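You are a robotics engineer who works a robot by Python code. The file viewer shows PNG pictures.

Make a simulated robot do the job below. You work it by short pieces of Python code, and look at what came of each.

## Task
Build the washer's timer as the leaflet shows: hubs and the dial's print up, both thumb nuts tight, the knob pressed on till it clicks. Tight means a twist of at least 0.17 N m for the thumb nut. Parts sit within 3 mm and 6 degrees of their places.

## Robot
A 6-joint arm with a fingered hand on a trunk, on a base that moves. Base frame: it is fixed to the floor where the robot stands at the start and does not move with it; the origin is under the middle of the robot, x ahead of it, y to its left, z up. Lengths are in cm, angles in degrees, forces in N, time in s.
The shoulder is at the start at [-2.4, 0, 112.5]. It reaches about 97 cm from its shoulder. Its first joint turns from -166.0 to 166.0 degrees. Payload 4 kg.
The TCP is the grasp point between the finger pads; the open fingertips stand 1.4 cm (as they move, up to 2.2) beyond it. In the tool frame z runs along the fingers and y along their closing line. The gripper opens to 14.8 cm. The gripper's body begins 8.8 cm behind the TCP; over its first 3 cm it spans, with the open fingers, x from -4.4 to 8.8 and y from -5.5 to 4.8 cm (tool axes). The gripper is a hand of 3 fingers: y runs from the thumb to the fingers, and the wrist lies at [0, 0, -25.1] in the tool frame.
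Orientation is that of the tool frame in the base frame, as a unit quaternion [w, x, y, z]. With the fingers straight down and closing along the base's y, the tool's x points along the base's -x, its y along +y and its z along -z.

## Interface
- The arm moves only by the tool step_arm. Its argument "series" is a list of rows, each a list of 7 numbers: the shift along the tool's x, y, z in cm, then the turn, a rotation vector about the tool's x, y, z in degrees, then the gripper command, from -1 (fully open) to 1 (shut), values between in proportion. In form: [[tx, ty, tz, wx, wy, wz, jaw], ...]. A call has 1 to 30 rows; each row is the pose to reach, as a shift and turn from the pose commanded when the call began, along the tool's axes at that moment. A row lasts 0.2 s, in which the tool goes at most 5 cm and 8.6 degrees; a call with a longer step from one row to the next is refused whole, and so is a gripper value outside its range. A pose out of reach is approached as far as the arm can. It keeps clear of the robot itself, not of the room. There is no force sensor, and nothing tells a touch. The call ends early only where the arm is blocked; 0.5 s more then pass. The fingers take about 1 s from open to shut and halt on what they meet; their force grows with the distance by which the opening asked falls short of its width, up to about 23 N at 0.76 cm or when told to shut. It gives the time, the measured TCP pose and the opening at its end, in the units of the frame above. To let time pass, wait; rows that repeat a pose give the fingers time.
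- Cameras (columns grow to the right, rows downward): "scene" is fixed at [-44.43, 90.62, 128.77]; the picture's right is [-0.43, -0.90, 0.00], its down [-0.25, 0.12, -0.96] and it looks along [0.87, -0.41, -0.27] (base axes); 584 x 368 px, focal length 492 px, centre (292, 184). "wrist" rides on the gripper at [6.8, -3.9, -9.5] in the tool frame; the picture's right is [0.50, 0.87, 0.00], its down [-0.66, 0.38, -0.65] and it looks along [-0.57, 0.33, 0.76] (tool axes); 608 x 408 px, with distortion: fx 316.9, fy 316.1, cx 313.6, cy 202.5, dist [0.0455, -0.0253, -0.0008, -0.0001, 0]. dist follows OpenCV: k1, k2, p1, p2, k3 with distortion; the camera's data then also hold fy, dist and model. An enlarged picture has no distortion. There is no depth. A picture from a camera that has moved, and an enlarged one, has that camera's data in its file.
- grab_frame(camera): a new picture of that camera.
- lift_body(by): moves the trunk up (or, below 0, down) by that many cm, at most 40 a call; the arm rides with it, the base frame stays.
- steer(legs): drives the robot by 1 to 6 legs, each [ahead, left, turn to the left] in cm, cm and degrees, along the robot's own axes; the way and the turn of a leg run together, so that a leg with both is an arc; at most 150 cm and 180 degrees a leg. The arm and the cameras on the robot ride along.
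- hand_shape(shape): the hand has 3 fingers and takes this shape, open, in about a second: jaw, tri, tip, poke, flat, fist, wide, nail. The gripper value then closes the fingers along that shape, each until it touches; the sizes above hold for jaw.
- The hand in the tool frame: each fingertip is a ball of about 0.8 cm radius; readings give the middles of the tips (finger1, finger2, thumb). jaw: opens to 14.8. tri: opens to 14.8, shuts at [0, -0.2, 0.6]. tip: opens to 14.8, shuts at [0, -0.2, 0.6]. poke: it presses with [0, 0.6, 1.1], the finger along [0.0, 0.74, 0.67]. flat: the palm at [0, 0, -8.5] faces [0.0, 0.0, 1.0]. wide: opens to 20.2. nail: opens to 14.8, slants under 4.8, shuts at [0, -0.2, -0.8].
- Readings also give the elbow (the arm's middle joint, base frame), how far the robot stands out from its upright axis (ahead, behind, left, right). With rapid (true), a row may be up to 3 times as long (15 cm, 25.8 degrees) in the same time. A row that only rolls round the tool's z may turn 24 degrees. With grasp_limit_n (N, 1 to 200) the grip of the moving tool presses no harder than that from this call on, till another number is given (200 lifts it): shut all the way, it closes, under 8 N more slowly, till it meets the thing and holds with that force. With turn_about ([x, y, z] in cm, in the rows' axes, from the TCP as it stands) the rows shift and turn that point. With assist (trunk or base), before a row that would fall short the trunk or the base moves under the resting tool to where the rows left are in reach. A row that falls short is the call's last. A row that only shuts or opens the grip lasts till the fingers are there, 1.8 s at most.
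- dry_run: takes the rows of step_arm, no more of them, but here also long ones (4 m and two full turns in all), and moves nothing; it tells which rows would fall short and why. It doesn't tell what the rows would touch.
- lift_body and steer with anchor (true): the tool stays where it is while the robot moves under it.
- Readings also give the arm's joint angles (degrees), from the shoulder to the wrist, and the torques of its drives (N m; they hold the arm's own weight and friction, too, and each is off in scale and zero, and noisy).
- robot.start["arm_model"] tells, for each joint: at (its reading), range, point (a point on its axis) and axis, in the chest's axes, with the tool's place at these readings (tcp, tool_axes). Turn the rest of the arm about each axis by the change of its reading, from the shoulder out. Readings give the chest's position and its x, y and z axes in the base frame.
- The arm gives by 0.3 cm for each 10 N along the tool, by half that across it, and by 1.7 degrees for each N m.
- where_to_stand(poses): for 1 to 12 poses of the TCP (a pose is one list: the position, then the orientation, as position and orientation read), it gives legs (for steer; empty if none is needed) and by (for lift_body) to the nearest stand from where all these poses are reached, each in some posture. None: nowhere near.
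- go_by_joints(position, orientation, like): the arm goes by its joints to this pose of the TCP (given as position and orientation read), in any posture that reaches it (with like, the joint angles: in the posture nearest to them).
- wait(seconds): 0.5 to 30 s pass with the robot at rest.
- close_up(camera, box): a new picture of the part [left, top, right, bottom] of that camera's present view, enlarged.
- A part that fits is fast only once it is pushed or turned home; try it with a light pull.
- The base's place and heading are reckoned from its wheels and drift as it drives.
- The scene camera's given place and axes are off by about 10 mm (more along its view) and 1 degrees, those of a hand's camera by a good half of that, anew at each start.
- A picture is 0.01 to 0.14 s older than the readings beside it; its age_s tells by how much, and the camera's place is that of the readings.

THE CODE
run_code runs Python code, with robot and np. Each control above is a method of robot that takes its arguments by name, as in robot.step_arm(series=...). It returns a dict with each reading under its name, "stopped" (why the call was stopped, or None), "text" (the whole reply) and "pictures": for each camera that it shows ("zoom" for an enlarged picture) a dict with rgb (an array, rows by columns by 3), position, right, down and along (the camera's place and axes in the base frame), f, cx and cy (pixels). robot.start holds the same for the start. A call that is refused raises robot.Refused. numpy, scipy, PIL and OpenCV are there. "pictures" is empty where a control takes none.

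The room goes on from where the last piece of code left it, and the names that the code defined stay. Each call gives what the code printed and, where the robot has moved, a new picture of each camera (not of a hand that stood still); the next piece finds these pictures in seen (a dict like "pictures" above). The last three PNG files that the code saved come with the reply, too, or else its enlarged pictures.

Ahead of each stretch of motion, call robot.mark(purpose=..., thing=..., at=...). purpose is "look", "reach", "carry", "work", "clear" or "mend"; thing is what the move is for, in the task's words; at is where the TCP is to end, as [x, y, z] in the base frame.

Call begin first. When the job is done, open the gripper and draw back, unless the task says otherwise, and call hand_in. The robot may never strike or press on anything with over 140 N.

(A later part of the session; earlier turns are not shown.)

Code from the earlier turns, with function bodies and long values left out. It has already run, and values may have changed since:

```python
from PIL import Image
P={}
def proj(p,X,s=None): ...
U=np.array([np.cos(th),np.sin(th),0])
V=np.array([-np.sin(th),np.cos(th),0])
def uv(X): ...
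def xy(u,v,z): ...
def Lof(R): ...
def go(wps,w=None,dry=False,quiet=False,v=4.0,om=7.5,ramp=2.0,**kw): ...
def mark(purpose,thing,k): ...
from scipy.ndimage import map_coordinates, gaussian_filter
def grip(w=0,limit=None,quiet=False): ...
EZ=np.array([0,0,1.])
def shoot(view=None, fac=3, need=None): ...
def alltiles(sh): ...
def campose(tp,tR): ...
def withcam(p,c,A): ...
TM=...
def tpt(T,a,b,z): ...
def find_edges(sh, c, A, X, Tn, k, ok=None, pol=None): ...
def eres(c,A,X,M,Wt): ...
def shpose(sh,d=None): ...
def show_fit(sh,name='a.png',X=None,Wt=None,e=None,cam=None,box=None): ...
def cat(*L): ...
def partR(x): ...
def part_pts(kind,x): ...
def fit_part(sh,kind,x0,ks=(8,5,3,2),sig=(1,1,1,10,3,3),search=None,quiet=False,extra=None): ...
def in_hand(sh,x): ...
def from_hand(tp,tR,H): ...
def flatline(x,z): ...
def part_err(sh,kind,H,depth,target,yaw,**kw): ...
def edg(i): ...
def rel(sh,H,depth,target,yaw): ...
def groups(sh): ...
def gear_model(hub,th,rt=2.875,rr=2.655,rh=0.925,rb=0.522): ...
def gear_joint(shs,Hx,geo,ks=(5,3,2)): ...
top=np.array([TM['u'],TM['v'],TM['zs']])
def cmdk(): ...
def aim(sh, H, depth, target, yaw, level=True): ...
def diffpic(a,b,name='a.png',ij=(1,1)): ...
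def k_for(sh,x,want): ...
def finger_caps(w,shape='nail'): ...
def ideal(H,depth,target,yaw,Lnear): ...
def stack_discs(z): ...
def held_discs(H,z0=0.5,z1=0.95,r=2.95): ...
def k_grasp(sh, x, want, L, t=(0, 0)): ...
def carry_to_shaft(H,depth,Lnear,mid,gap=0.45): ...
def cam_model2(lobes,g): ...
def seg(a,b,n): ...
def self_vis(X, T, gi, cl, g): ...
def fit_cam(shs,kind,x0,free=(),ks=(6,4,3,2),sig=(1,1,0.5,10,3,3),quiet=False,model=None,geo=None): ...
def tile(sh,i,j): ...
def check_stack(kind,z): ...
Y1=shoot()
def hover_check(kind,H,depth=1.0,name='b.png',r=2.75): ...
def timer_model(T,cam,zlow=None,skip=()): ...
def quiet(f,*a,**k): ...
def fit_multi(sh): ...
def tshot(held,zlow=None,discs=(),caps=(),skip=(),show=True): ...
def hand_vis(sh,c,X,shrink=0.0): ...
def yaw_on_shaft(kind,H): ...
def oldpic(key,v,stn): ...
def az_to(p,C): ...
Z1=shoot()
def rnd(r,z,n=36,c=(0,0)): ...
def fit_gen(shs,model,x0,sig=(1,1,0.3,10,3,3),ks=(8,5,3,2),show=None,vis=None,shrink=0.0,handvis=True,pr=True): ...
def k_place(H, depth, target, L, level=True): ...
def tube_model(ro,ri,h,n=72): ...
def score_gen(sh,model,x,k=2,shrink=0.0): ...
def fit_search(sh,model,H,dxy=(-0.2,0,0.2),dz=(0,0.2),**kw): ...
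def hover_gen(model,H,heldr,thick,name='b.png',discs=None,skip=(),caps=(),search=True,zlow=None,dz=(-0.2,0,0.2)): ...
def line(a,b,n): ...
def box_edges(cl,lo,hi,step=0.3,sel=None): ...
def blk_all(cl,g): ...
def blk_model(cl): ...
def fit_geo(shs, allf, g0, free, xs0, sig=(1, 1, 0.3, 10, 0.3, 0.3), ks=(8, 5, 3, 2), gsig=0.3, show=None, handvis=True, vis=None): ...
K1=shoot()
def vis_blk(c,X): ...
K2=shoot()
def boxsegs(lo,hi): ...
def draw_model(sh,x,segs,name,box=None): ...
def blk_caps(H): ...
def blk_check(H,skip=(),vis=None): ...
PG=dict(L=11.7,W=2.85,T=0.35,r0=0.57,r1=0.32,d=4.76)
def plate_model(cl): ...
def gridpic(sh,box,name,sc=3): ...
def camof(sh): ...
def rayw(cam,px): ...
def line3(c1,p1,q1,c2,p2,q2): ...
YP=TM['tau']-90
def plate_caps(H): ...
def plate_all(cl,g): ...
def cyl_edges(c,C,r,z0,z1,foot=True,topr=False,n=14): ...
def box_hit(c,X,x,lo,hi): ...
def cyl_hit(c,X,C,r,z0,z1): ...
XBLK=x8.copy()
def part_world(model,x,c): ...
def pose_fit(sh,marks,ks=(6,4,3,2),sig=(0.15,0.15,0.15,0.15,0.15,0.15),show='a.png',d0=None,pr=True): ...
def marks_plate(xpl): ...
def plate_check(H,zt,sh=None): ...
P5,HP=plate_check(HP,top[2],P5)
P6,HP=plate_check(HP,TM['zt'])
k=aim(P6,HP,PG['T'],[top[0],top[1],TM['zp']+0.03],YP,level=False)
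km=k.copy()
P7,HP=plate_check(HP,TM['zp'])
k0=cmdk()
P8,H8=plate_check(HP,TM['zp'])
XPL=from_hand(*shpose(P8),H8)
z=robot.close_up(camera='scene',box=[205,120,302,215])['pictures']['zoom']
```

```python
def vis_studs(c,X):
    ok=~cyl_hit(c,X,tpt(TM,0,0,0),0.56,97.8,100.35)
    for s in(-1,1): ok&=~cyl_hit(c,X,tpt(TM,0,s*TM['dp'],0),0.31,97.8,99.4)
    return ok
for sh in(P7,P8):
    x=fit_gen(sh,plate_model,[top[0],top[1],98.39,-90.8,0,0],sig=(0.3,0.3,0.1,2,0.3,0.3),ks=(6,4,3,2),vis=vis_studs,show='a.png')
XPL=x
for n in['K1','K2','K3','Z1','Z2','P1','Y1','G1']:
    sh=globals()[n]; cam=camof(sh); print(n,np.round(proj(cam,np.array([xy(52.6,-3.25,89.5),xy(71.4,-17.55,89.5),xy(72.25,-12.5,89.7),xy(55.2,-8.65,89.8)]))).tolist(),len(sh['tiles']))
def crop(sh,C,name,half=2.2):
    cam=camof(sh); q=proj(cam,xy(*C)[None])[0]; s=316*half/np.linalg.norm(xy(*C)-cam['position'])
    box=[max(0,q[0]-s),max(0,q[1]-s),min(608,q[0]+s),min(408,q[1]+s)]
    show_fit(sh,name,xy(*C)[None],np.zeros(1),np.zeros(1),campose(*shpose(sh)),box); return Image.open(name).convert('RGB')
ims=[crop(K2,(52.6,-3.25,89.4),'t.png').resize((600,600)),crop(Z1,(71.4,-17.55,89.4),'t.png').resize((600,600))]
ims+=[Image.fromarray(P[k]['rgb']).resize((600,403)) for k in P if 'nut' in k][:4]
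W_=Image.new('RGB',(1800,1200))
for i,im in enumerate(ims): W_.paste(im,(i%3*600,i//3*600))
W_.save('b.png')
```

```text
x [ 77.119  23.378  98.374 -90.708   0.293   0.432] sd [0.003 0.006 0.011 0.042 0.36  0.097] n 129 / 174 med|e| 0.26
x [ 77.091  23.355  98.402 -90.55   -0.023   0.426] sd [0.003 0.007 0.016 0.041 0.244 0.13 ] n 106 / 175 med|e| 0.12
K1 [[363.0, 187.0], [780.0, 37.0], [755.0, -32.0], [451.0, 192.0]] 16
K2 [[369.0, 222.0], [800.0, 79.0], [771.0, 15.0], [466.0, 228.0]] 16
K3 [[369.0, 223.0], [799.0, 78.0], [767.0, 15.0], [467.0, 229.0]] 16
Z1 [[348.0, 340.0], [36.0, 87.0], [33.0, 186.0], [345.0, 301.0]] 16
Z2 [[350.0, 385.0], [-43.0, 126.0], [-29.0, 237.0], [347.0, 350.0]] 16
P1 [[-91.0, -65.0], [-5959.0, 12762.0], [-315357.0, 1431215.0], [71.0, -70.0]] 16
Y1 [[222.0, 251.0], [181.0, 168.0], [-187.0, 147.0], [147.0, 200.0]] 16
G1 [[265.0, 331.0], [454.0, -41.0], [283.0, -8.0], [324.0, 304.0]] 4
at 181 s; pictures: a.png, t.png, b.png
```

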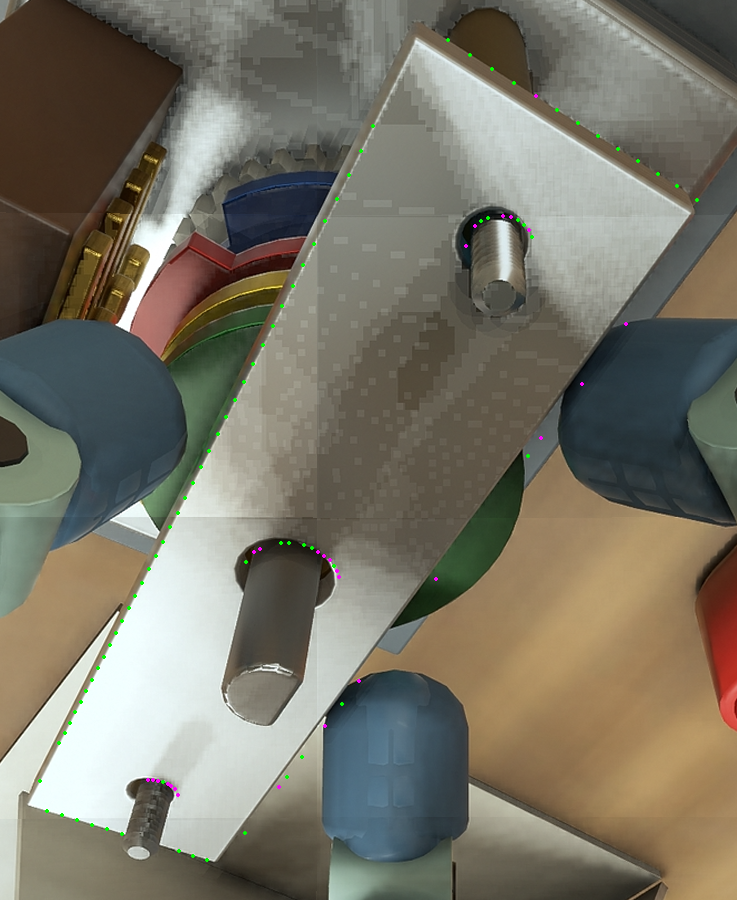

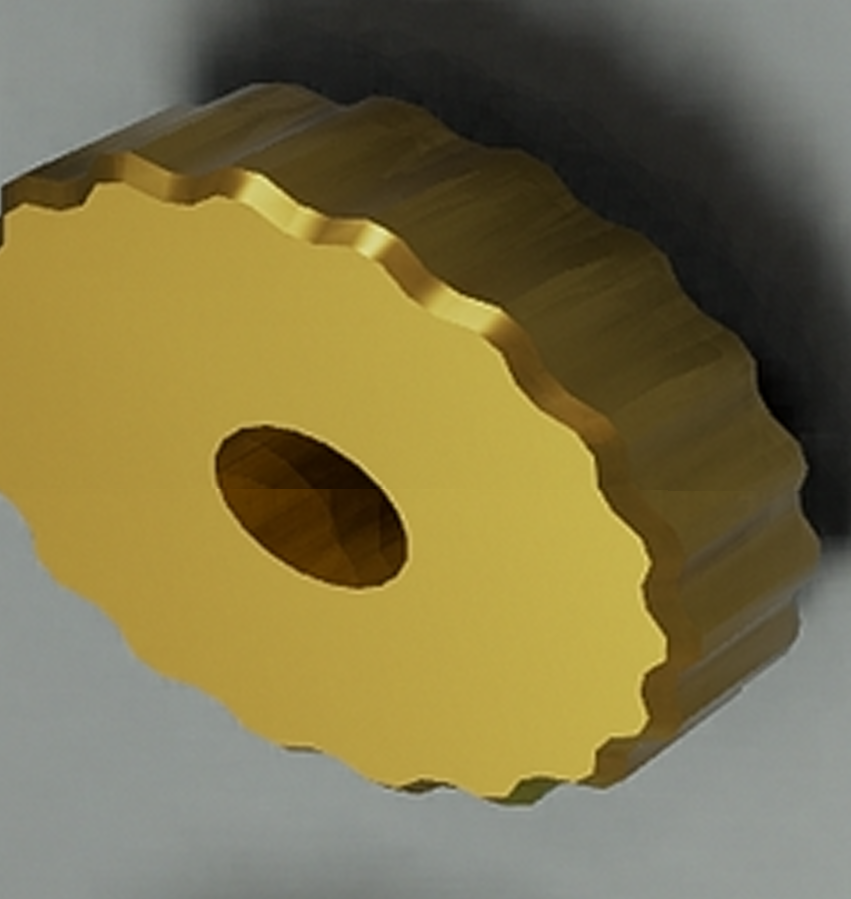

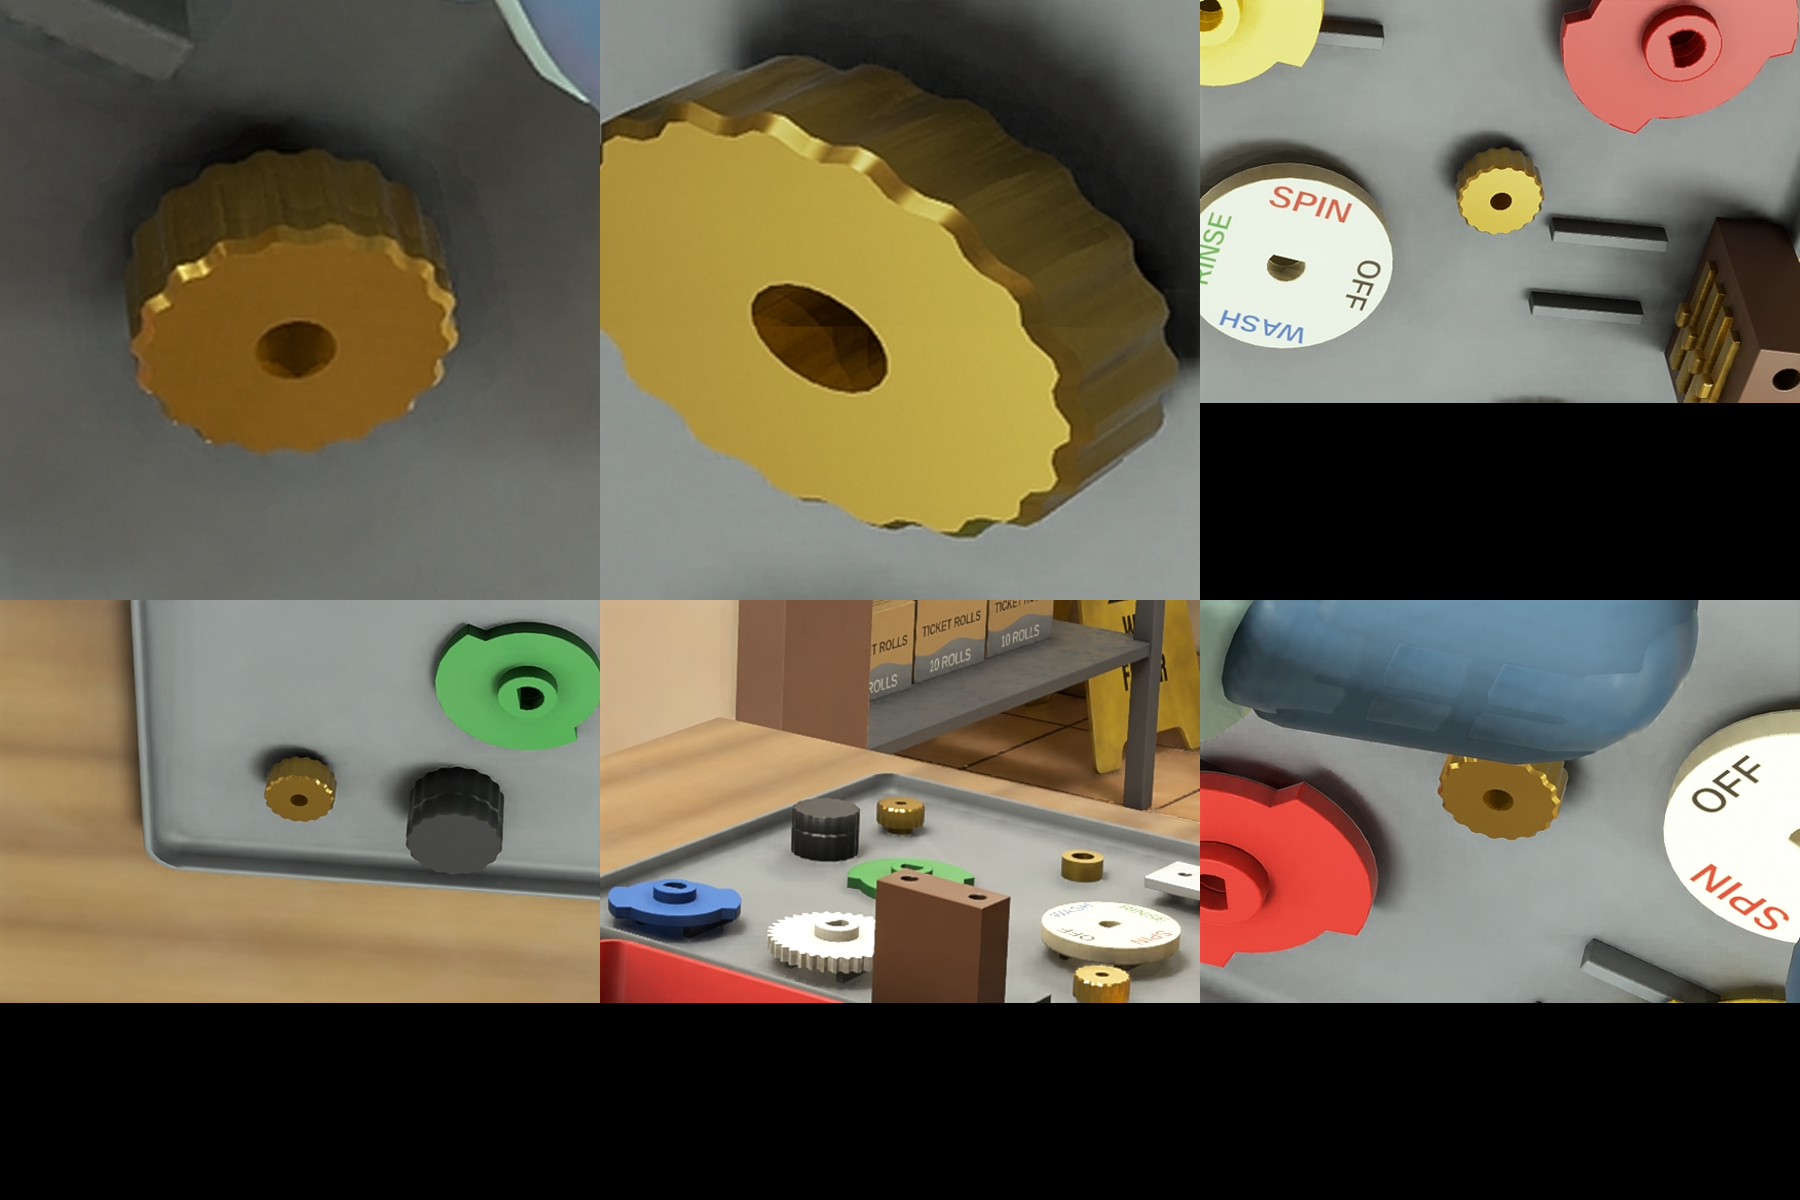

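```python
def unwrap_top(sh,C,z,r0=0.7,r1=1.5,name='a.png'):
    cam=camof(sh); a=np.linspace(0,2*np.pi,1440); rr=np.linspace(r1,r0,160)
    X=np.array([xy(C[0],C[1],z)])+ (rr[:,None,None]*(np.cos(a)[None,:,None]*U+np.sin(a)[None,:,None]*V))
    return sample(sh,X.reshape(-1,3)).reshape(160,1440,3)
def sample(sh,X):
    c,A=campose(*shpose(sh)); out=np.zeros((len(X),3)); done=np.zeros(len(X),bool)
    for t in sh['tiles'].values():
        q=proj(withcam(t,c,A),X); h,w=t['rgb'].shape[:2]; m=(q[:,0]>=0)&(q[:,0]<w-1)&(q[:,1]>=0)&(q[:,1]<h-1)&~done
        if m.any():
            for ch in range(3): out[m,ch]=map_coordinates(t['rgb'][...,ch].astype(float),[q[m,1],q[m,0]],order=1)
            done|=m
    return out
def hole_model(r):
    return lambda cl: rnd(r,0,32)
xn=fit_gen(K2,hole_model(0.283),[52.6,-3.25,89.9,0,0,0],sig=(1,1,0.02,0.1,0.1,0.1),ks=(10,6,4,3,2))
xn1=fit_gen(K1,hole_model(0.283),[52.6,-3.25,89.9,0,0,0],sig=(1,1,0.02,0.1,0.1,0.1),ks=(10,6,4,3,2))
xn2=fit_gen(Y1,hole_model(0.283),[52.6,-3.25,89.9,0,0,0],sig=(1,1,0.02,0.1,0.1,0.1),ks=(10,6,4,3,2))
im=np.vstack([unwrap_top(K2,xn,xn[2]),unwrap_top(K1,xn1,xn1[2]),unwrap_top(Y1,xn2,xn2[2])]); Image.fromarray(im.clip(0,255).astype(np.uint8)).save('a.png')
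crop(Y1,(52.6,-3.25,89.4),'b.png')
```

```text
x [52.545 -3.167 89.899  0.    -0.001 -0.001] sd [0.017 0.016 0.02  0.1   0.1   0.1  ] n 32 / 32 med|e| 0.17
x [52.518 -3.204 89.899  0.    -0.002 -0.001] sd [0.015 0.013 0.02  0.1   0.1   0.1  ] n 32 / 32 med|e| 0.18
x [52.424 -3.323 89.897  0.     0.002  0.007] sd [0.015 0.038 0.021 0.1   0.1   0.102] n 32 / 32 med|e| 0.26
at 181 s; pictures: a.png, b.png
```

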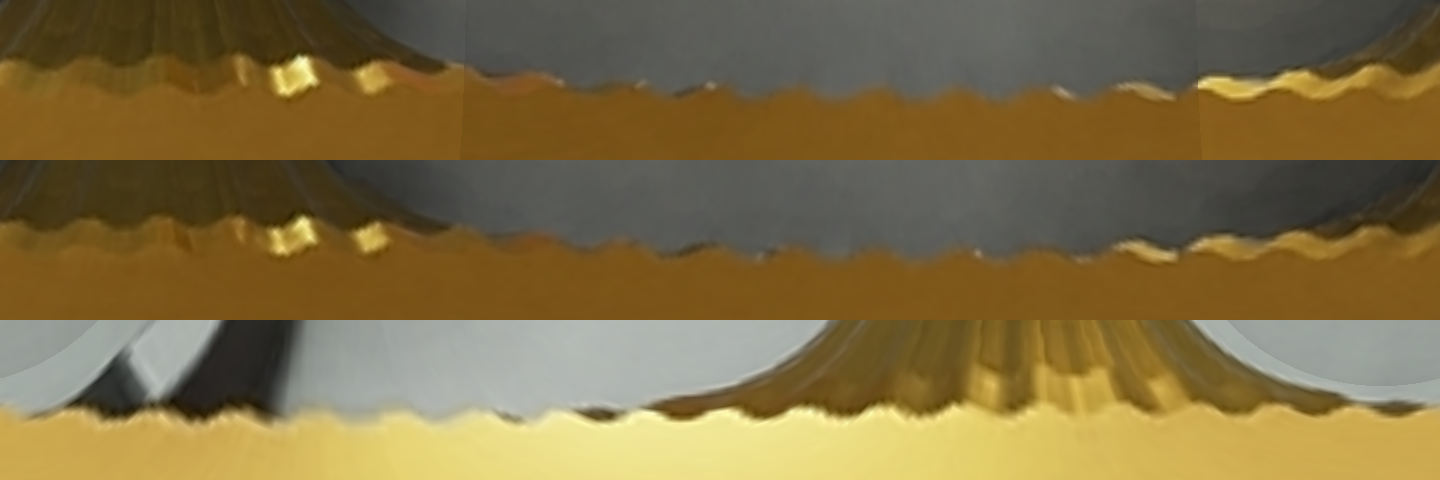

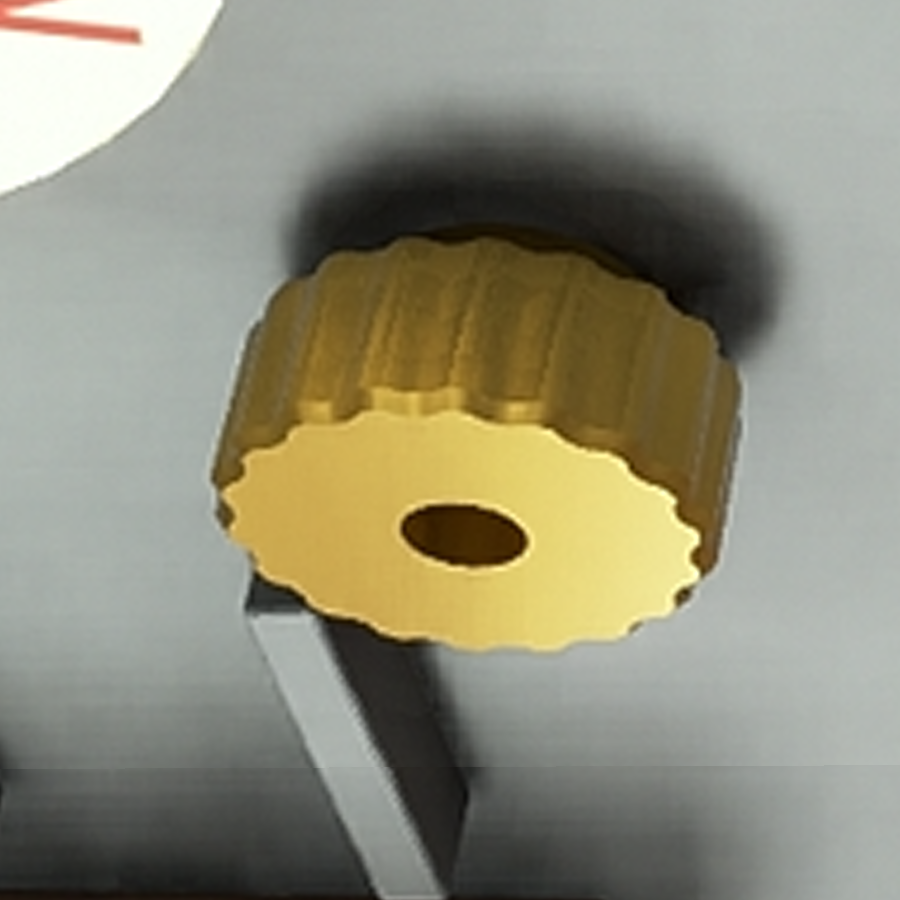

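```python
NG=dict(rt=1.035,ro=1.11,a=0.027,hk=0.9,rh=0.283,H=1.3,rc=0.75)
def flute(r,a,z,n=144,N=18):
    t=np.linspace(0,2*np.pi,n,endpoint=False)+0.01; rr=r+a*np.cos(N*t); dr=-a*N*np.sin(N*t)
    T=np.c_[dr*np.cos(t)-rr*np.sin(t),dr*np.sin(t)+rr*np.cos(t),0*t]
    return np.c_[rr*np.cos(t),rr*np.sin(t),np.full(n,z)],T/np.linalg.norm(T,axis=1)[:,None]
def facing(cl,X): 
    d=cl[:2]-X[:,:2]; return (d*X[:,:2]).sum(1)/np.linalg.norm(d,axis=1)/np.linalg.norm(X[:,:2],axis=1)
def nut_all(cl,g):
    X0,T0=flute(g['rt'],g['a'],0); X1,T1=flute(g['ro'],g['a'],-g['hk']); X2,T2=rnd(g['rh'],0,40); X3,T3=rnd(g['rc'],-g['H'],48)
    Y=X3+(cl-X3)*(g['H']-g['hk'])/(cl[2]+g['H'])
    v=np.r_[np.abs(facing(cl,X0))>0.0,facing(cl,X1)>0.45,np.ones(40,bool),(facing(cl,X3)>0.3)&(np.linalg.norm(Y[:,:2],axis=1)>g['ro']+0.05)]
    return np.vstack([X0,X1,X2,X3]),np.vstack([T0,T1,T2,T3]),v
def nut_model(cl):
    X,T,v=nut_all(cl,NG); return X[v],T[v]
x0s=[np.r_[x[:3],16,0,0] for x in(xn1,xn,xn2)]
xs_,gg=fit_geo([K1,K2,Y1],nut_all,NG,['rt','ro','a','hk','rh','H'],x0s,sig=(0.3,0.3,0.03,10,0.3,0.3),ks=(4,3,2,2),gsig=0.2,show=[None,'a.png','b.png'])
```

```text
[[52.514 -3.205 89.898 19.704  0.068  0.023]
 [52.56  -3.152 89.919 19.59   0.038 -0.011]
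 [52.464 -3.2   89.824 19.881  0.006  0.015]]
{'rt': (np.float64(1.041), np.float64(0.003)), 'ro': (np.float64(1.089), np.float64(0.008)), 'a': (np.float64(0.027), np.float64(0.002)), 'hk': (np.float64(0.882), np.float64(0.01)), 'rh': (np.float64(0.278), np.float64(0.003)), 'H': (np.float64(1.206), np.float64(0.014))}
at 181 s; pictures: a.png, b.png
```

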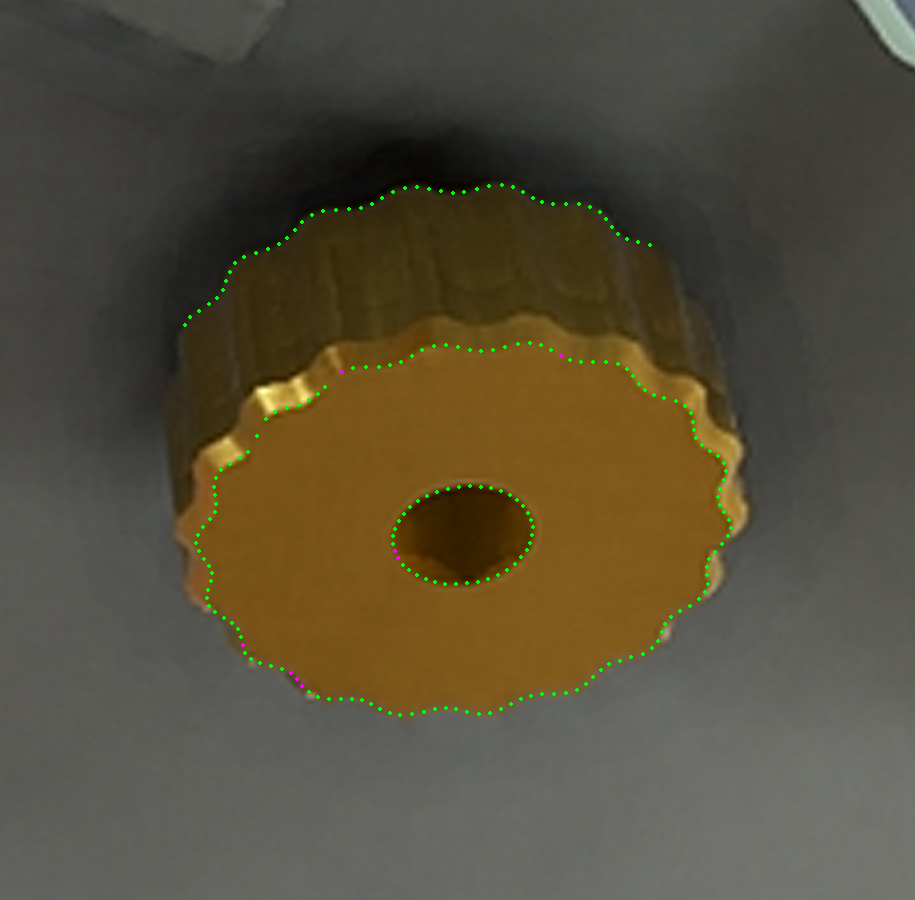

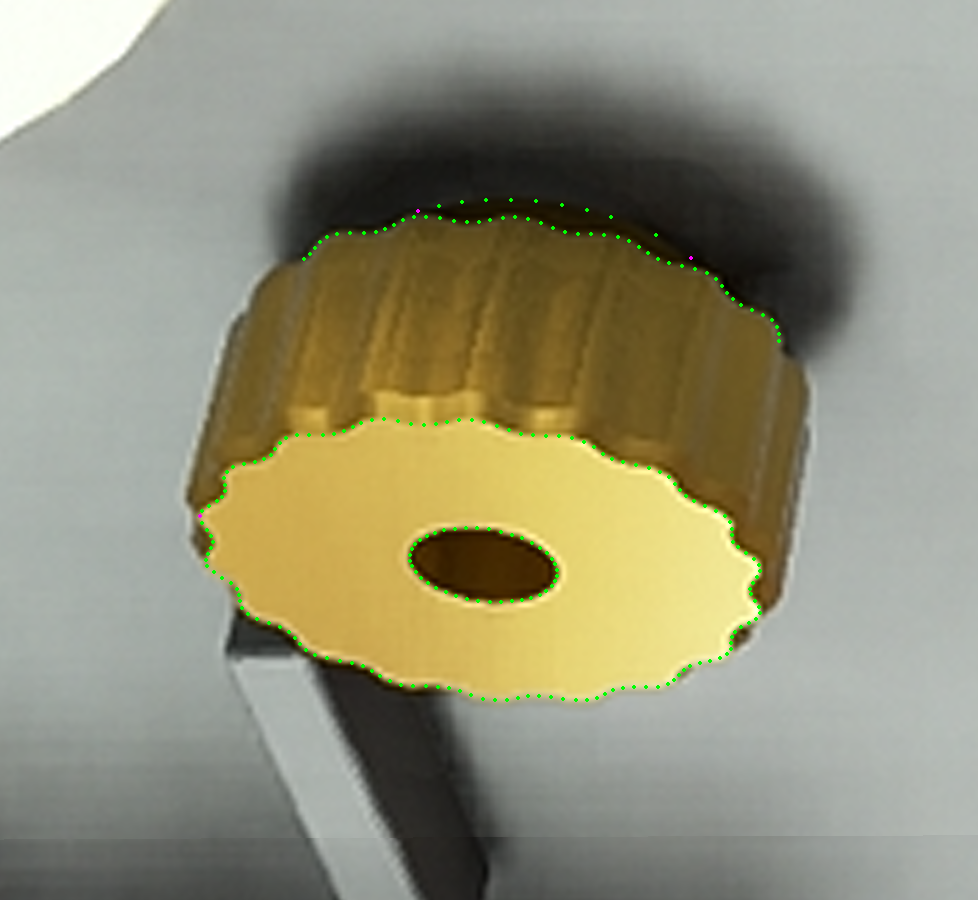

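```python
NG.update(rt=1.041,ro=1.089,hk=0.882,rh=0.278,H=1.3,rc=0.66)
k0=cmdk(); kh=[52.55,-3.2,92.6,236,0,0]
wps=[[k0[0],k0[1],100.6,k0[3],0,0],[k0[0]-0.2,k0[1]-0.2,102.6,k0[3]+2,0,0],[72,17.5,103.6,148,0,0],[60,4.5,99.5,208,0,0],[53.3,-2.4,95,233,0,0],kh]
mark('reach','thumb nut',kh)
r=go(wps,w=3.7)
N1=shoot(); alltiles(N1)
def nut_fit(sh,x0,sig=(0.5,0.5,0.3,10,3,3),show='a.png',vis=None,yaws=(0,7,-7),dxy=(0,),dz=(0,)):
    res=[]
    for dy in yaws:
        for a in dxy:
            for b in dxy:
                for c_ in dz:
                    x=fit_gen(sh,nut_model,np.array(x0)+[a,b,c_,dy,0,0],sig=sig,ks=(8,5,3,2),pr=False,vis=vis,shrink=0.15); res.append((score_gen(sh,nut_model,x,shrink=0.15)[0],x))
    res.sort(key=lambda t:-t[0]); print([round(float(t[0]),2) for t in res[:5]])
    x=fit_gen(sh,nut_model,res[0][1],sig=sig,ks=(2,2),show=show,vis=vis,shrink=0.15); H=in_hand(sh,x)
    print('in hand',np.round(H[0],3),'axis',np.round(np.degrees(H[1].apply(EZ)[:2]),2),'yaw-L %.1f'%((x[3]-Lof(shpose(sh)[1]))%20))
    return x,H
xn,HN=nut_fit(N1,[52.54,-3.18,89.9,19.7,0,0],sig=(0.5,0.5,0.3,10,0.3,0.3))
```

```text
t 185.1 uvz [52.81  -3.269 92.37 ] L 235.84 tilt [0.109 0.12 ] err [ 0.26  -0.069 -0.23 ] w 3.56 stop None
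  tips [[2.3, 1.29, 0.74], [-2.27, 1.36, 0.6], [0.01, -2.63, 0.62]] j [90.5, 54.7, 0.0, 64.5, 8.6, 61.2, -120.9] tq [3.6, -26.87, -0.93, -6.04, 0.14, 0.02, -0.18] trunk [-27.5, 4.2]
[0.9, 0.9, 0.37]
x [52.416 -3.162 89.875 19.527  0.179 -0.   ] sd [0.008 0.009 0.019 0.281 0.225 0.205] n 226 / 229 med|e| 0.20
in hand [-0.141 -0.127  2.596] axis [0.21 0.03] yaw-L 3.7
at 185 s; pictures: scene, wrist, a.png
```

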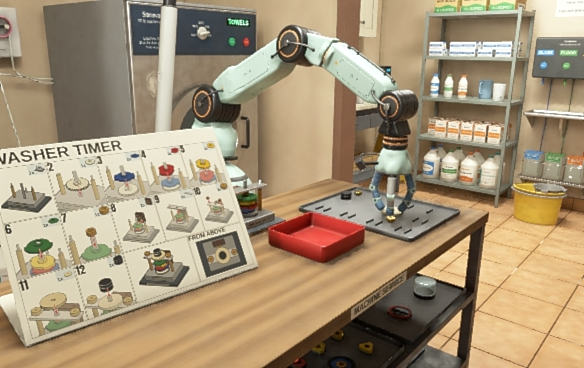

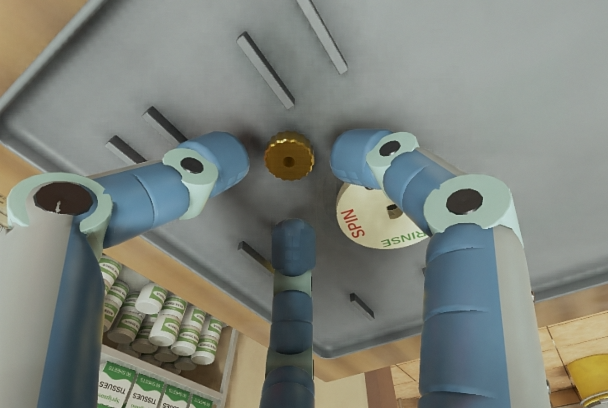

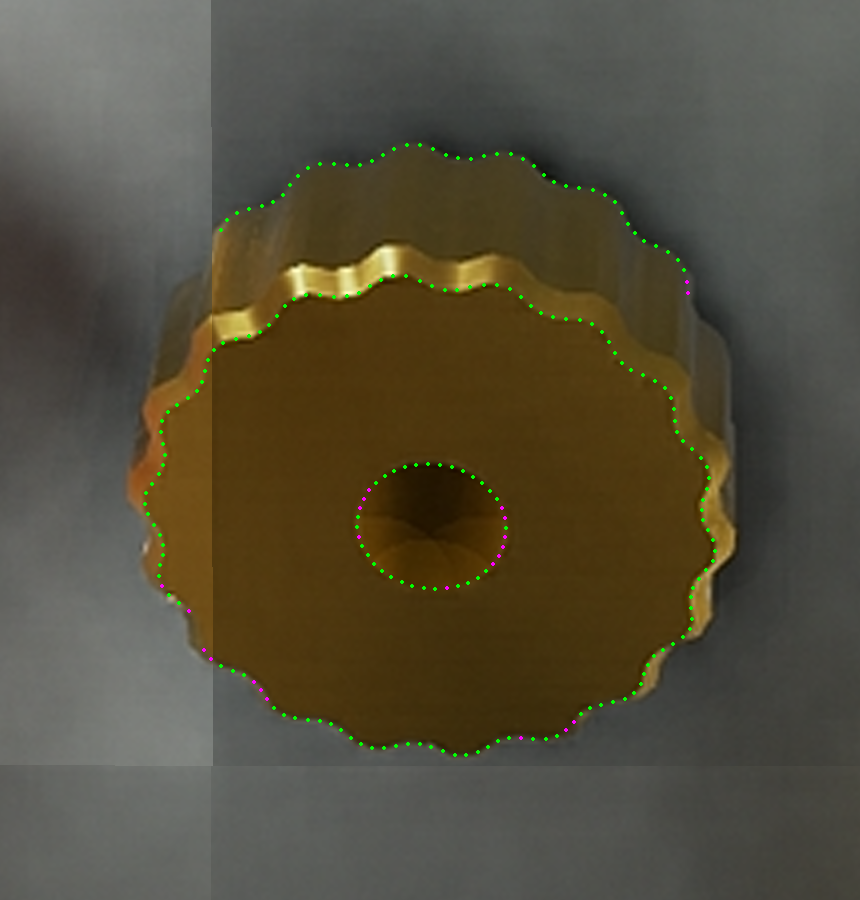

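```python
kg=k_grasp(N1,xn,[-0.02,-0.03,0.2],236); print(kg,uv(shpose(N1)[0])-cmdk()[:3]); kg[2]=xn[2]+0.2-0.03
mark('reach','thumb nut',kg)
r=go([kg],v=0.9)
N2=shoot(); alltiles(N2); x2,H=nut_fit(N2,xn,sig=(0.5,0.5,0.3,10,0.3,0.3),show=None,yaws=(0,))
if np.hypot(*H[0][:2])<0.2 and 0.05<H[0][2]<0.35:
    r=grip(0,limit=8)
    N3=shoot(); alltiles(N3); x3,HN=nut_fit(N3,x2,dxy=(-0.1,0.1),dz=(0,0.15))
```

```text
[ 52.399  -3.163  90.204 236.      0.      0.   ] [ 0.047 -0.017 -0.129]
t 186.5 uvz [52.528 -3.279 89.98 ] L 235.69 tilt [0. 0.] err [ 0.129 -0.117 -0.065] w 3.54 stop None
  tips [[2.3, 1.25, 0.61], [-2.27, 1.36, 0.6], [0.01, -2.63, 0.62]] j [90.2, 56.9, 0.0, 64.5, 8.9, 58.9, -120.9] tq [2.92, -26.08, -0.54, -5.95, 0.06, 0.12, -0.07] trunk [-27.5, 4.2]
[0.9]
x [52.496 -3.192 89.869 19.742 -0.164 -0.002] sd [0.007 0.008 0.014 0.272 0.201 0.188] n 228 / 229 med|e| 0.23
in hand [ 0.01  -0.028  0.121] axis [-0.16 -0.08] yaw-L 4.0
t 187.9 uvz [52.512 -3.294 89.96 ] L 235.69 tilt [0. 0.] err [ 0.112 -0.132 -0.085] w 2.05 stop None
  tips [[1.49, 0.89, 0.64], [-1.46, 0.95, 0.43], [0.05, -1.73, 0.57]] j [90.2, 56.9, 0.0, 64.5, 8.9, 58.9, -120.9] tq [3.1, -26.89, -0.68, -5.98, 0.09, 0.09, -0.11] trunk [-27.5, 4.2]
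[0.74, 0.74, 0.74, 0.74, 0.74]
x [52.499 -3.212 89.917 23.981  0.395 -0.353] sd [0.009 0.01  0.017 0.311 0.289 0.272] n 203 / 229 med|e| 0.31
in hand [ 0.019 -0.006  0.063] axis [0.19 0.47] yaw-L 8.2
at 188 s; pictures: scene, wrist, a.png
```

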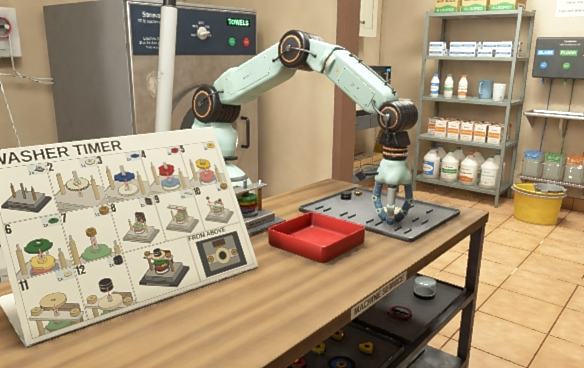

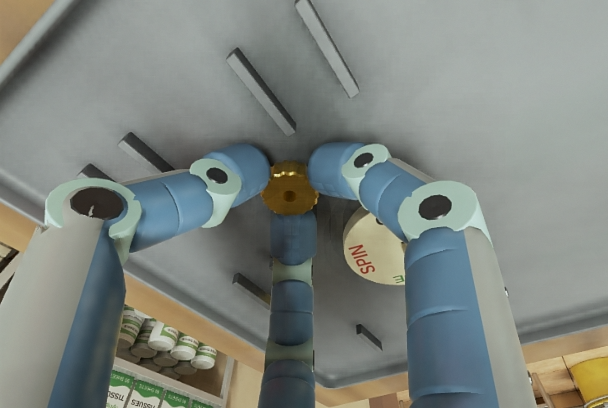

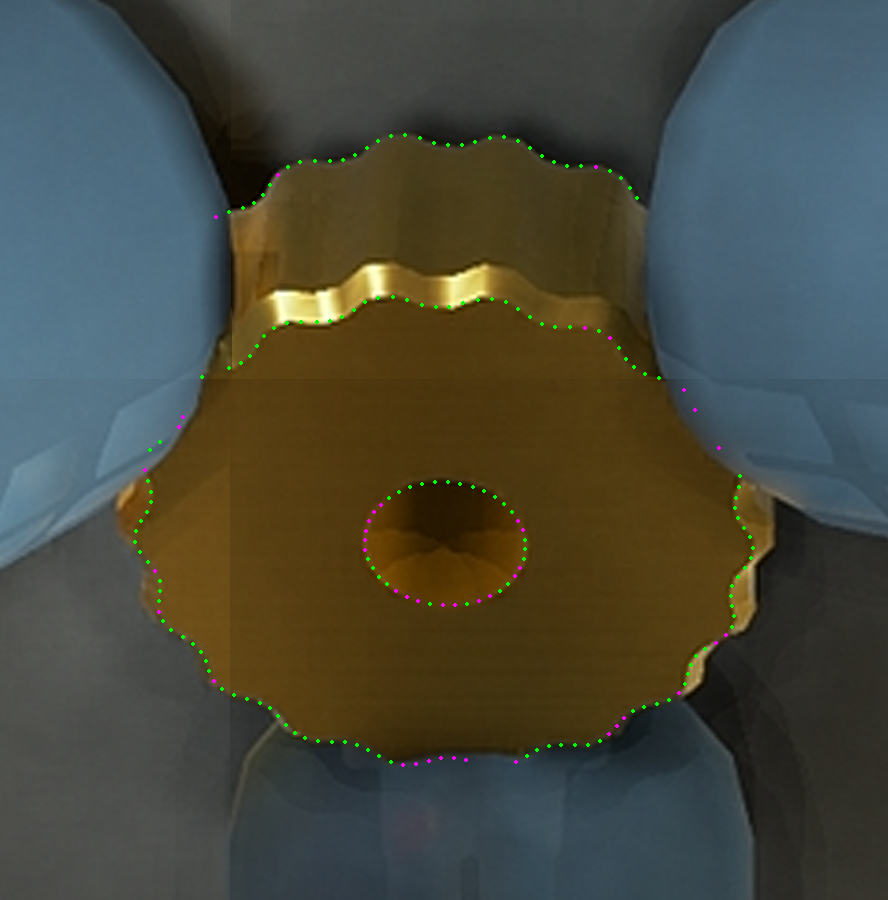

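```python
SR=uv(tpt(TM,0,-TM['dp'],TM['zt'])); SL=uv(tpt(TM,0,TM['dp'],TM['zt'])); print(SR,SL)
kN=k_place(HN,NG['H'],SR+[0,0,0.45],240,level=False); print(kN)
k0=cmdk()
wps=[[k0[0],k0[1],k0[2]+2,236,0,0],[55.5,-0.5,97,237,0,0],[66,8.5,102,238,0,0],[75.5,17,103.2,240,0,0],[kN[0]-0.1,kN[1]-0.1,102.2,240,0,0],kN]
mark('carry','thumb nut',kN)
r=go(wps)
ZPL=98.40; XPL=np.array([77.091,23.355,98.402,-90.55,0,0])
NUTS=[]  # nuts already on the studs: (u,v,ztop)
def marks_top(xn=None,dial=None):
    def f(c):
        L_=[part_world(blk_model,XBLK,c)]
        X,T,v,cre=box_edges(partR(XPL).inv().apply(c-xy(*XPL[:3])),[-PG['L']/2,-PG['W']/2,-PG['T']+0.015],[PG['L']/2,PG['W']/2,-0.015],step=(40,12,1)); m=v&~cre
        L_.append((partR(XPL).apply(X[m])+xy(*XPL[:3]),partR(XPL).apply(T[m])))
        n0=sum(len(l[0]) for l in L_)
        for s in(-1,1): L_.append(cyl_edges(c,tpt(TM,0,s*TM['dp'],0),TM['rp'],TM['zb'],TM['zp'],n=24))
        n1=sum(len(l[0]) for l in L_)
        # the round part of the shaft
        X,T=cyl_edges(c,tpt(TM,0,0,0),TM['rs'],ZPL+0.1,TM['zs']-0.05,foot=False,topr=True,n=12); m=(X-tpt(TM,0,0,0))@U>-0.2; L_.append((X[m],T[m]))
        for s in(-1,1): L_.append(cyl_edges(c,tpt(TM,0,s*TM['dp'],0),TM['rt'],ZPL+0.05,TM['zt']-0.1,foot=False,n=8))
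        X=np.vstack([l[0] for l in L_]);T=np.vstack([l[1] for l in L_]); i=np.arange(len(X)); nb=len(L_[0][0])
        isplate=(i>=nb)&(i<n0)
        ok=~(box_hit(c,X,XPL,[-6.0,-1.55,-0.6],[6.0,1.55,0.02])&~isplate&(i<n1))
        ok&=~(cyl_hit(c,X,tpt(TM,0,0,0),3.0,TM['zb'],96.5))
        ok&=~(box_hit(c,X,XBLK,[-2.55,-1.05,-5.7],[2.55,1.05,0.05])&(i>=nb))
        ok&=~box_hit(c,X,XBLK,[-1.9,-1.7,-4.7],[1.9,-1.02,-1.0])
        ok&=~(cyl_hit(c,X,tpt(TM,0,0,0),0.56,ZPL,100.35)&(i<n1))
        for q in NUTS+([xn] if xn is not None else []): ok&=~cyl_hit(c,X,xy(*q[:3]),1.25,q[2]-1.3,q[2]+0.05)
        if dial is not None:
            for q,rr,hh in dial: ok&=~cyl_hit(c,X,xy(*q[:3]),rr,q[2]-hh,q[2]+0.05)
        return X,T,ok
    return f
def nut_check(H,stud,x0=None,**kw):
    sh=shoot(); alltiles(sh); sh['d']=np.zeros(6)
    x,H2=nut_fit(sh,from_hand(*shpose(sh),H) if x0 is None else x0,show='b.png',**kw)
    pose_fit(sh,marks_top(x),ks=(8,6,4,3,2))
    x=from_hand(*shpose(sh),H2); rel(sh,H2,NG['H'],stud,x[3]); print('nut top z %.3f  above plate %.3f  yaw %.1f'%(x[2],x[2]-NG['H']-ZPL,x[3]%20))
    return sh,H2
N4,HN=nut_check(HN,SR,dxy=(-0.1,0.1))
```

```text
[77.062 18.62  99.358] [77.128 28.14  99.358]
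[ 77.058  18.598 101.172 240.      0.      0.   ]
t 190.7 uvz [ 77.268  18.53  100.97 ] L 239.85 tilt [ 0.123 -0.105] err [ 0.21  -0.068 -0.202] w 1.97 stop None
  tips [[1.36, 0.81, 0.58], [-1.46, 0.95, 0.43], [0.01, -1.67, 0.61]] j [120.2, 25.3, 0.0, 109.4, 8.7, 49.6, -156.2] tq [1.64, -16.92, -0.58, -5.53, 0.04, 0.04, -0.04] trunk [-27.5, 4.2]
[0.75, 0.73, 0.56, 0.55, 0.45]
x [ 77.283  18.56  100.965  29.596   0.635   0.791] sd [0.009 0.012 0.018 0.345 0.322 0.294] n 190 / 229 med|e| 0.30
in hand [ 0.028 -0.044  0.05 ] axis [ 1.12 -0.14] yaw-L 9.9
d [ 0.021  0.026 -0.112 -0.149  1.114  0.35 ] n 101 / 279 med 0.32 inl 72
foot-target [ 0.209 -0.056  0.195] yaw err 0.00 lean [1.725 0.542] | tcp-cmd [ 0.251 -0.074 -0.269] L-cmd 0.08 tool tilt [-0.822  0.139]
nut top z 100.853  above plate 1.153  yaw 10.0
at 191 s; pictures: scene, wrist, b.png, a.png
```

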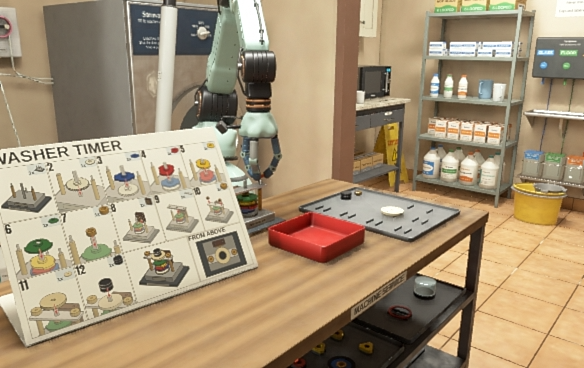

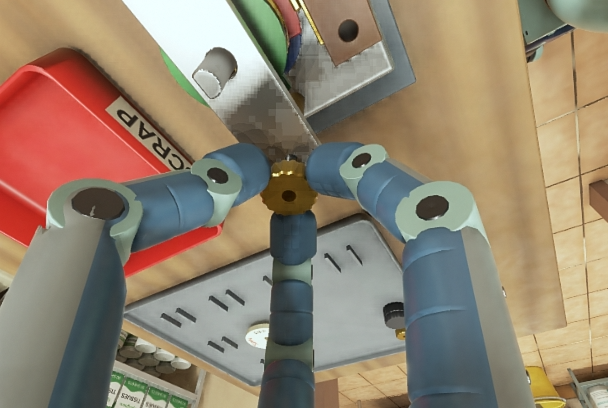

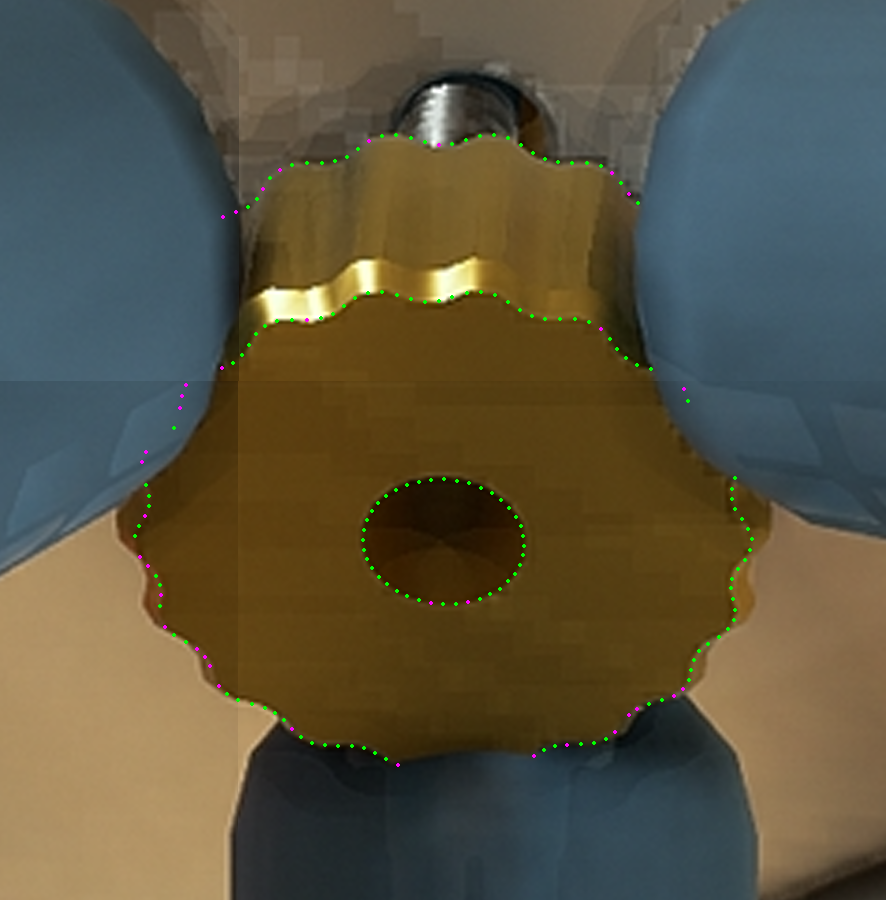

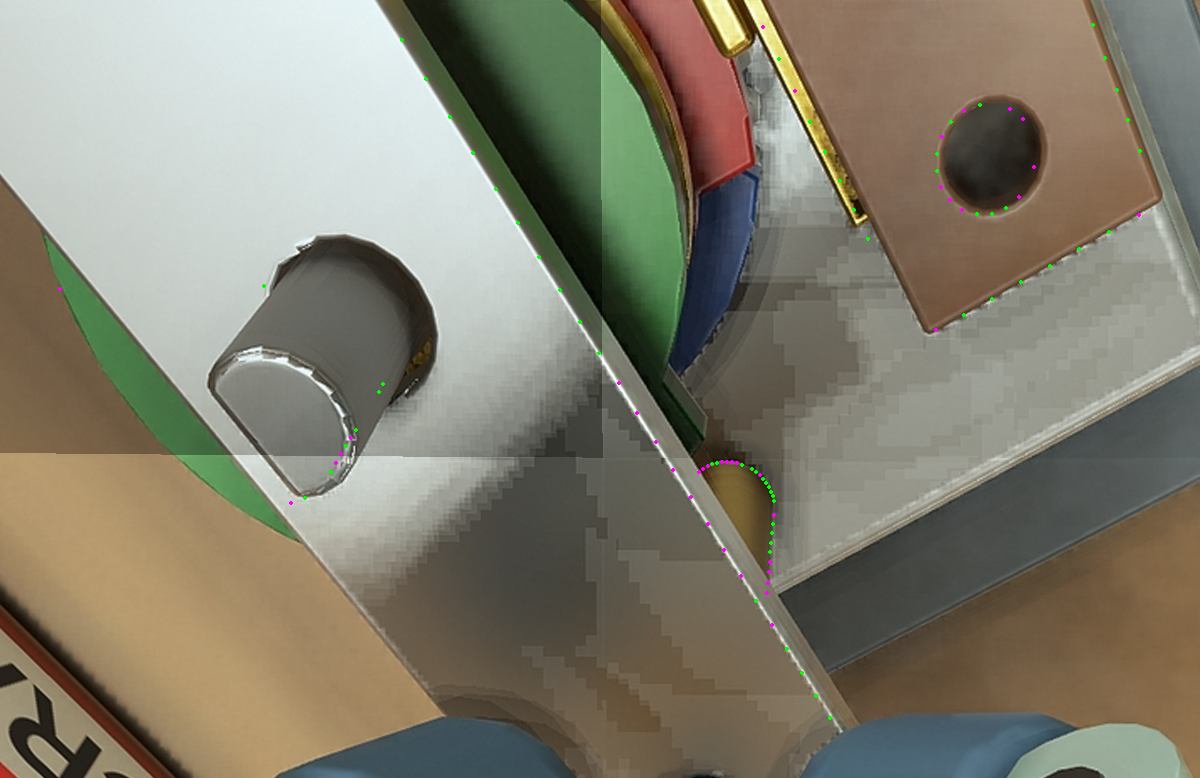

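```python
def marks_top(xn=None,dial=None):
    def f(c):
        L_=[part_world(blk_model,XBLK,c)]
        X,T,v,cre=box_edges(partR(XPL).inv().apply(c-xy(*XPL[:3])),[-PG['L']/2,-PG['W']/2,-PG['T']+0.015],[PG['L']/2,PG['W']/2,-0.015],step=(50,16,1)); m=v&~cre
        L_.append((partR(XPL).apply(X[m])+xy(*XPL[:3]),partR(XPL).apply(T[m])))
        n0=sum(len(l[0]) for l in L_)
        for s in(-1,1): L_.append(cyl_edges(c,tpt(TM,0,s*TM['dp'],0),TM['rp'],TM['zb'],TM['zp'],n=20))
        n1=sum(len(l[0]) for l in L_); C0=tpt(TM,0,0,0)
        X,T=cyl_edges(c,C0,TM['rs'],ZPL+0.1,TM['zs']-0.05,foot=False,topr=False,n=12); m=(X-C0)@U>-0.2; L_.append((X[m],T[m]))
        X,T=rnd(TM['rs']-0.015,TM['zs']-0.015,40,C0[:2]); m=((X-C0)@U>-0.2)&(((c-X)[:,:2]*(X-C0)[:,:2]).sum(1)<0); L_.append((X[m],T[m]))
        X,T=line(tpt(TM,-0.241+0.015,-0.4,TM['zs']-0.015),tpt(TM,-0.241+0.015,0.4,TM['zs']-0.015),12)
        if (c-C0)@U>-0.241: L_.append((X,T))
        for s in(-1,1): L_.append(cyl_edges(c,tpt(TM,0,s*TM['dp'],0),TM['rt'],ZPL-0.05,TM['zt']-0.1,foot=False,n=12))
        X=np.vstack([l[0] for l in L_]);T=np.vstack([l[1] for l in L_]); i=np.arange(len(X)); nb=len(L_[0][0])
        isplate=(i>=nb)&(i<n0)
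        ok=~(box_hit(c,X,XPL,[-6.0,-1.55,-0.6],[6.0,1.55,0.02])&~isplate&(i<n1))
        ok&=~(cyl_hit(c,X,C0,3.0,TM['zb'],96.5))
        ok&=~(box_hit(c,X,XBLK,[-2.55,-1.05,-5.7],[2.55,1.05,0.05])&(i>=nb))
        ok&=~box_hit(c,X,XBLK,[-1.9,-1.7,-4.7],[1.9,-1.02,-1.0])
        ok&=~(cyl_hit(c,X,C0,0.56,ZPL,100.35)&(i<n1))
        for q in NUTS+([xn] if xn is not None else []): ok&=~cyl_hit(c,X,xy(*q[:3]),1.17,q[2]-0.9,q[2]+0.02)&~cyl_hit(c,X,xy(*q[:3]),0.72,q[2]-1.3,q[2]-0.9)
        if dial is not None:
            for q,rr,hh in dial: ok&=~cyl_hit(c,X,xy(*q[:3]),rr,q[2]-hh,q[2]+0.05)
        return X,T,ok
    return f
def pose_score(sh,marks,k=2):
    c,A=campose(*shpose(sh)); X,T,ok=marks(c); ok=ok&hand_vis(sh,c,X); M,Wt=find_edges(sh,c,A,X,T,k,ok); e=eres(c,A,X,M,Wt)
    return int(((Wt>0)&(np.abs(e)<0.6)).sum())
def pose_multi(sh,marks,steps=(-0.2,0,0.2),dz=(0,),show='a.png',sig=(0.3,0.3,0.2,0.1,0.1,0.1),dc=(0,0,0)):
    res=[]
    for a in steps:
        for b in steps:
            for c_ in dz:
                d=pose_fit(sh,marks,ks=(5,3,2),sig=sig,show=None,d0=[dc[0]+a,dc[1]+b,dc[2]+c_,0,0,0],pr=False); res.append((pose_score(sh,marks),d.copy()))
    res.sort(key=lambda t:-t[0]); print([t[0] for t in res[:9]])
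    return pose_fit(sh,marks,ks=(2,2),sig=sig,show=show,d0=res[0][1])
N4['d']=np.zeros(6); x=from_hand(*shpose(N4),HN)
pose_multi(N4,marks_top(x)); x=from_hand(*shpose(N4),HN); rel(N4,HN,NG['H'],SR,x[3])
```

```text
[76, 76, 73, 70, 70, 52, 38, 31, 24]
d [-0.127  0.014  0.11   0.347  0.004  0.534] n 127 / 304 med 0.47 inl 70
foot-target [ 0.095 -0.012  0.417] yaw err 0.00 lean [0.51  0.471] | tcp-cmd [ 0.109 -0.032 -0.046] L-cmd 0.26 tool tilt [0.391 0.212]
at 191 s; pictures: a.png
```

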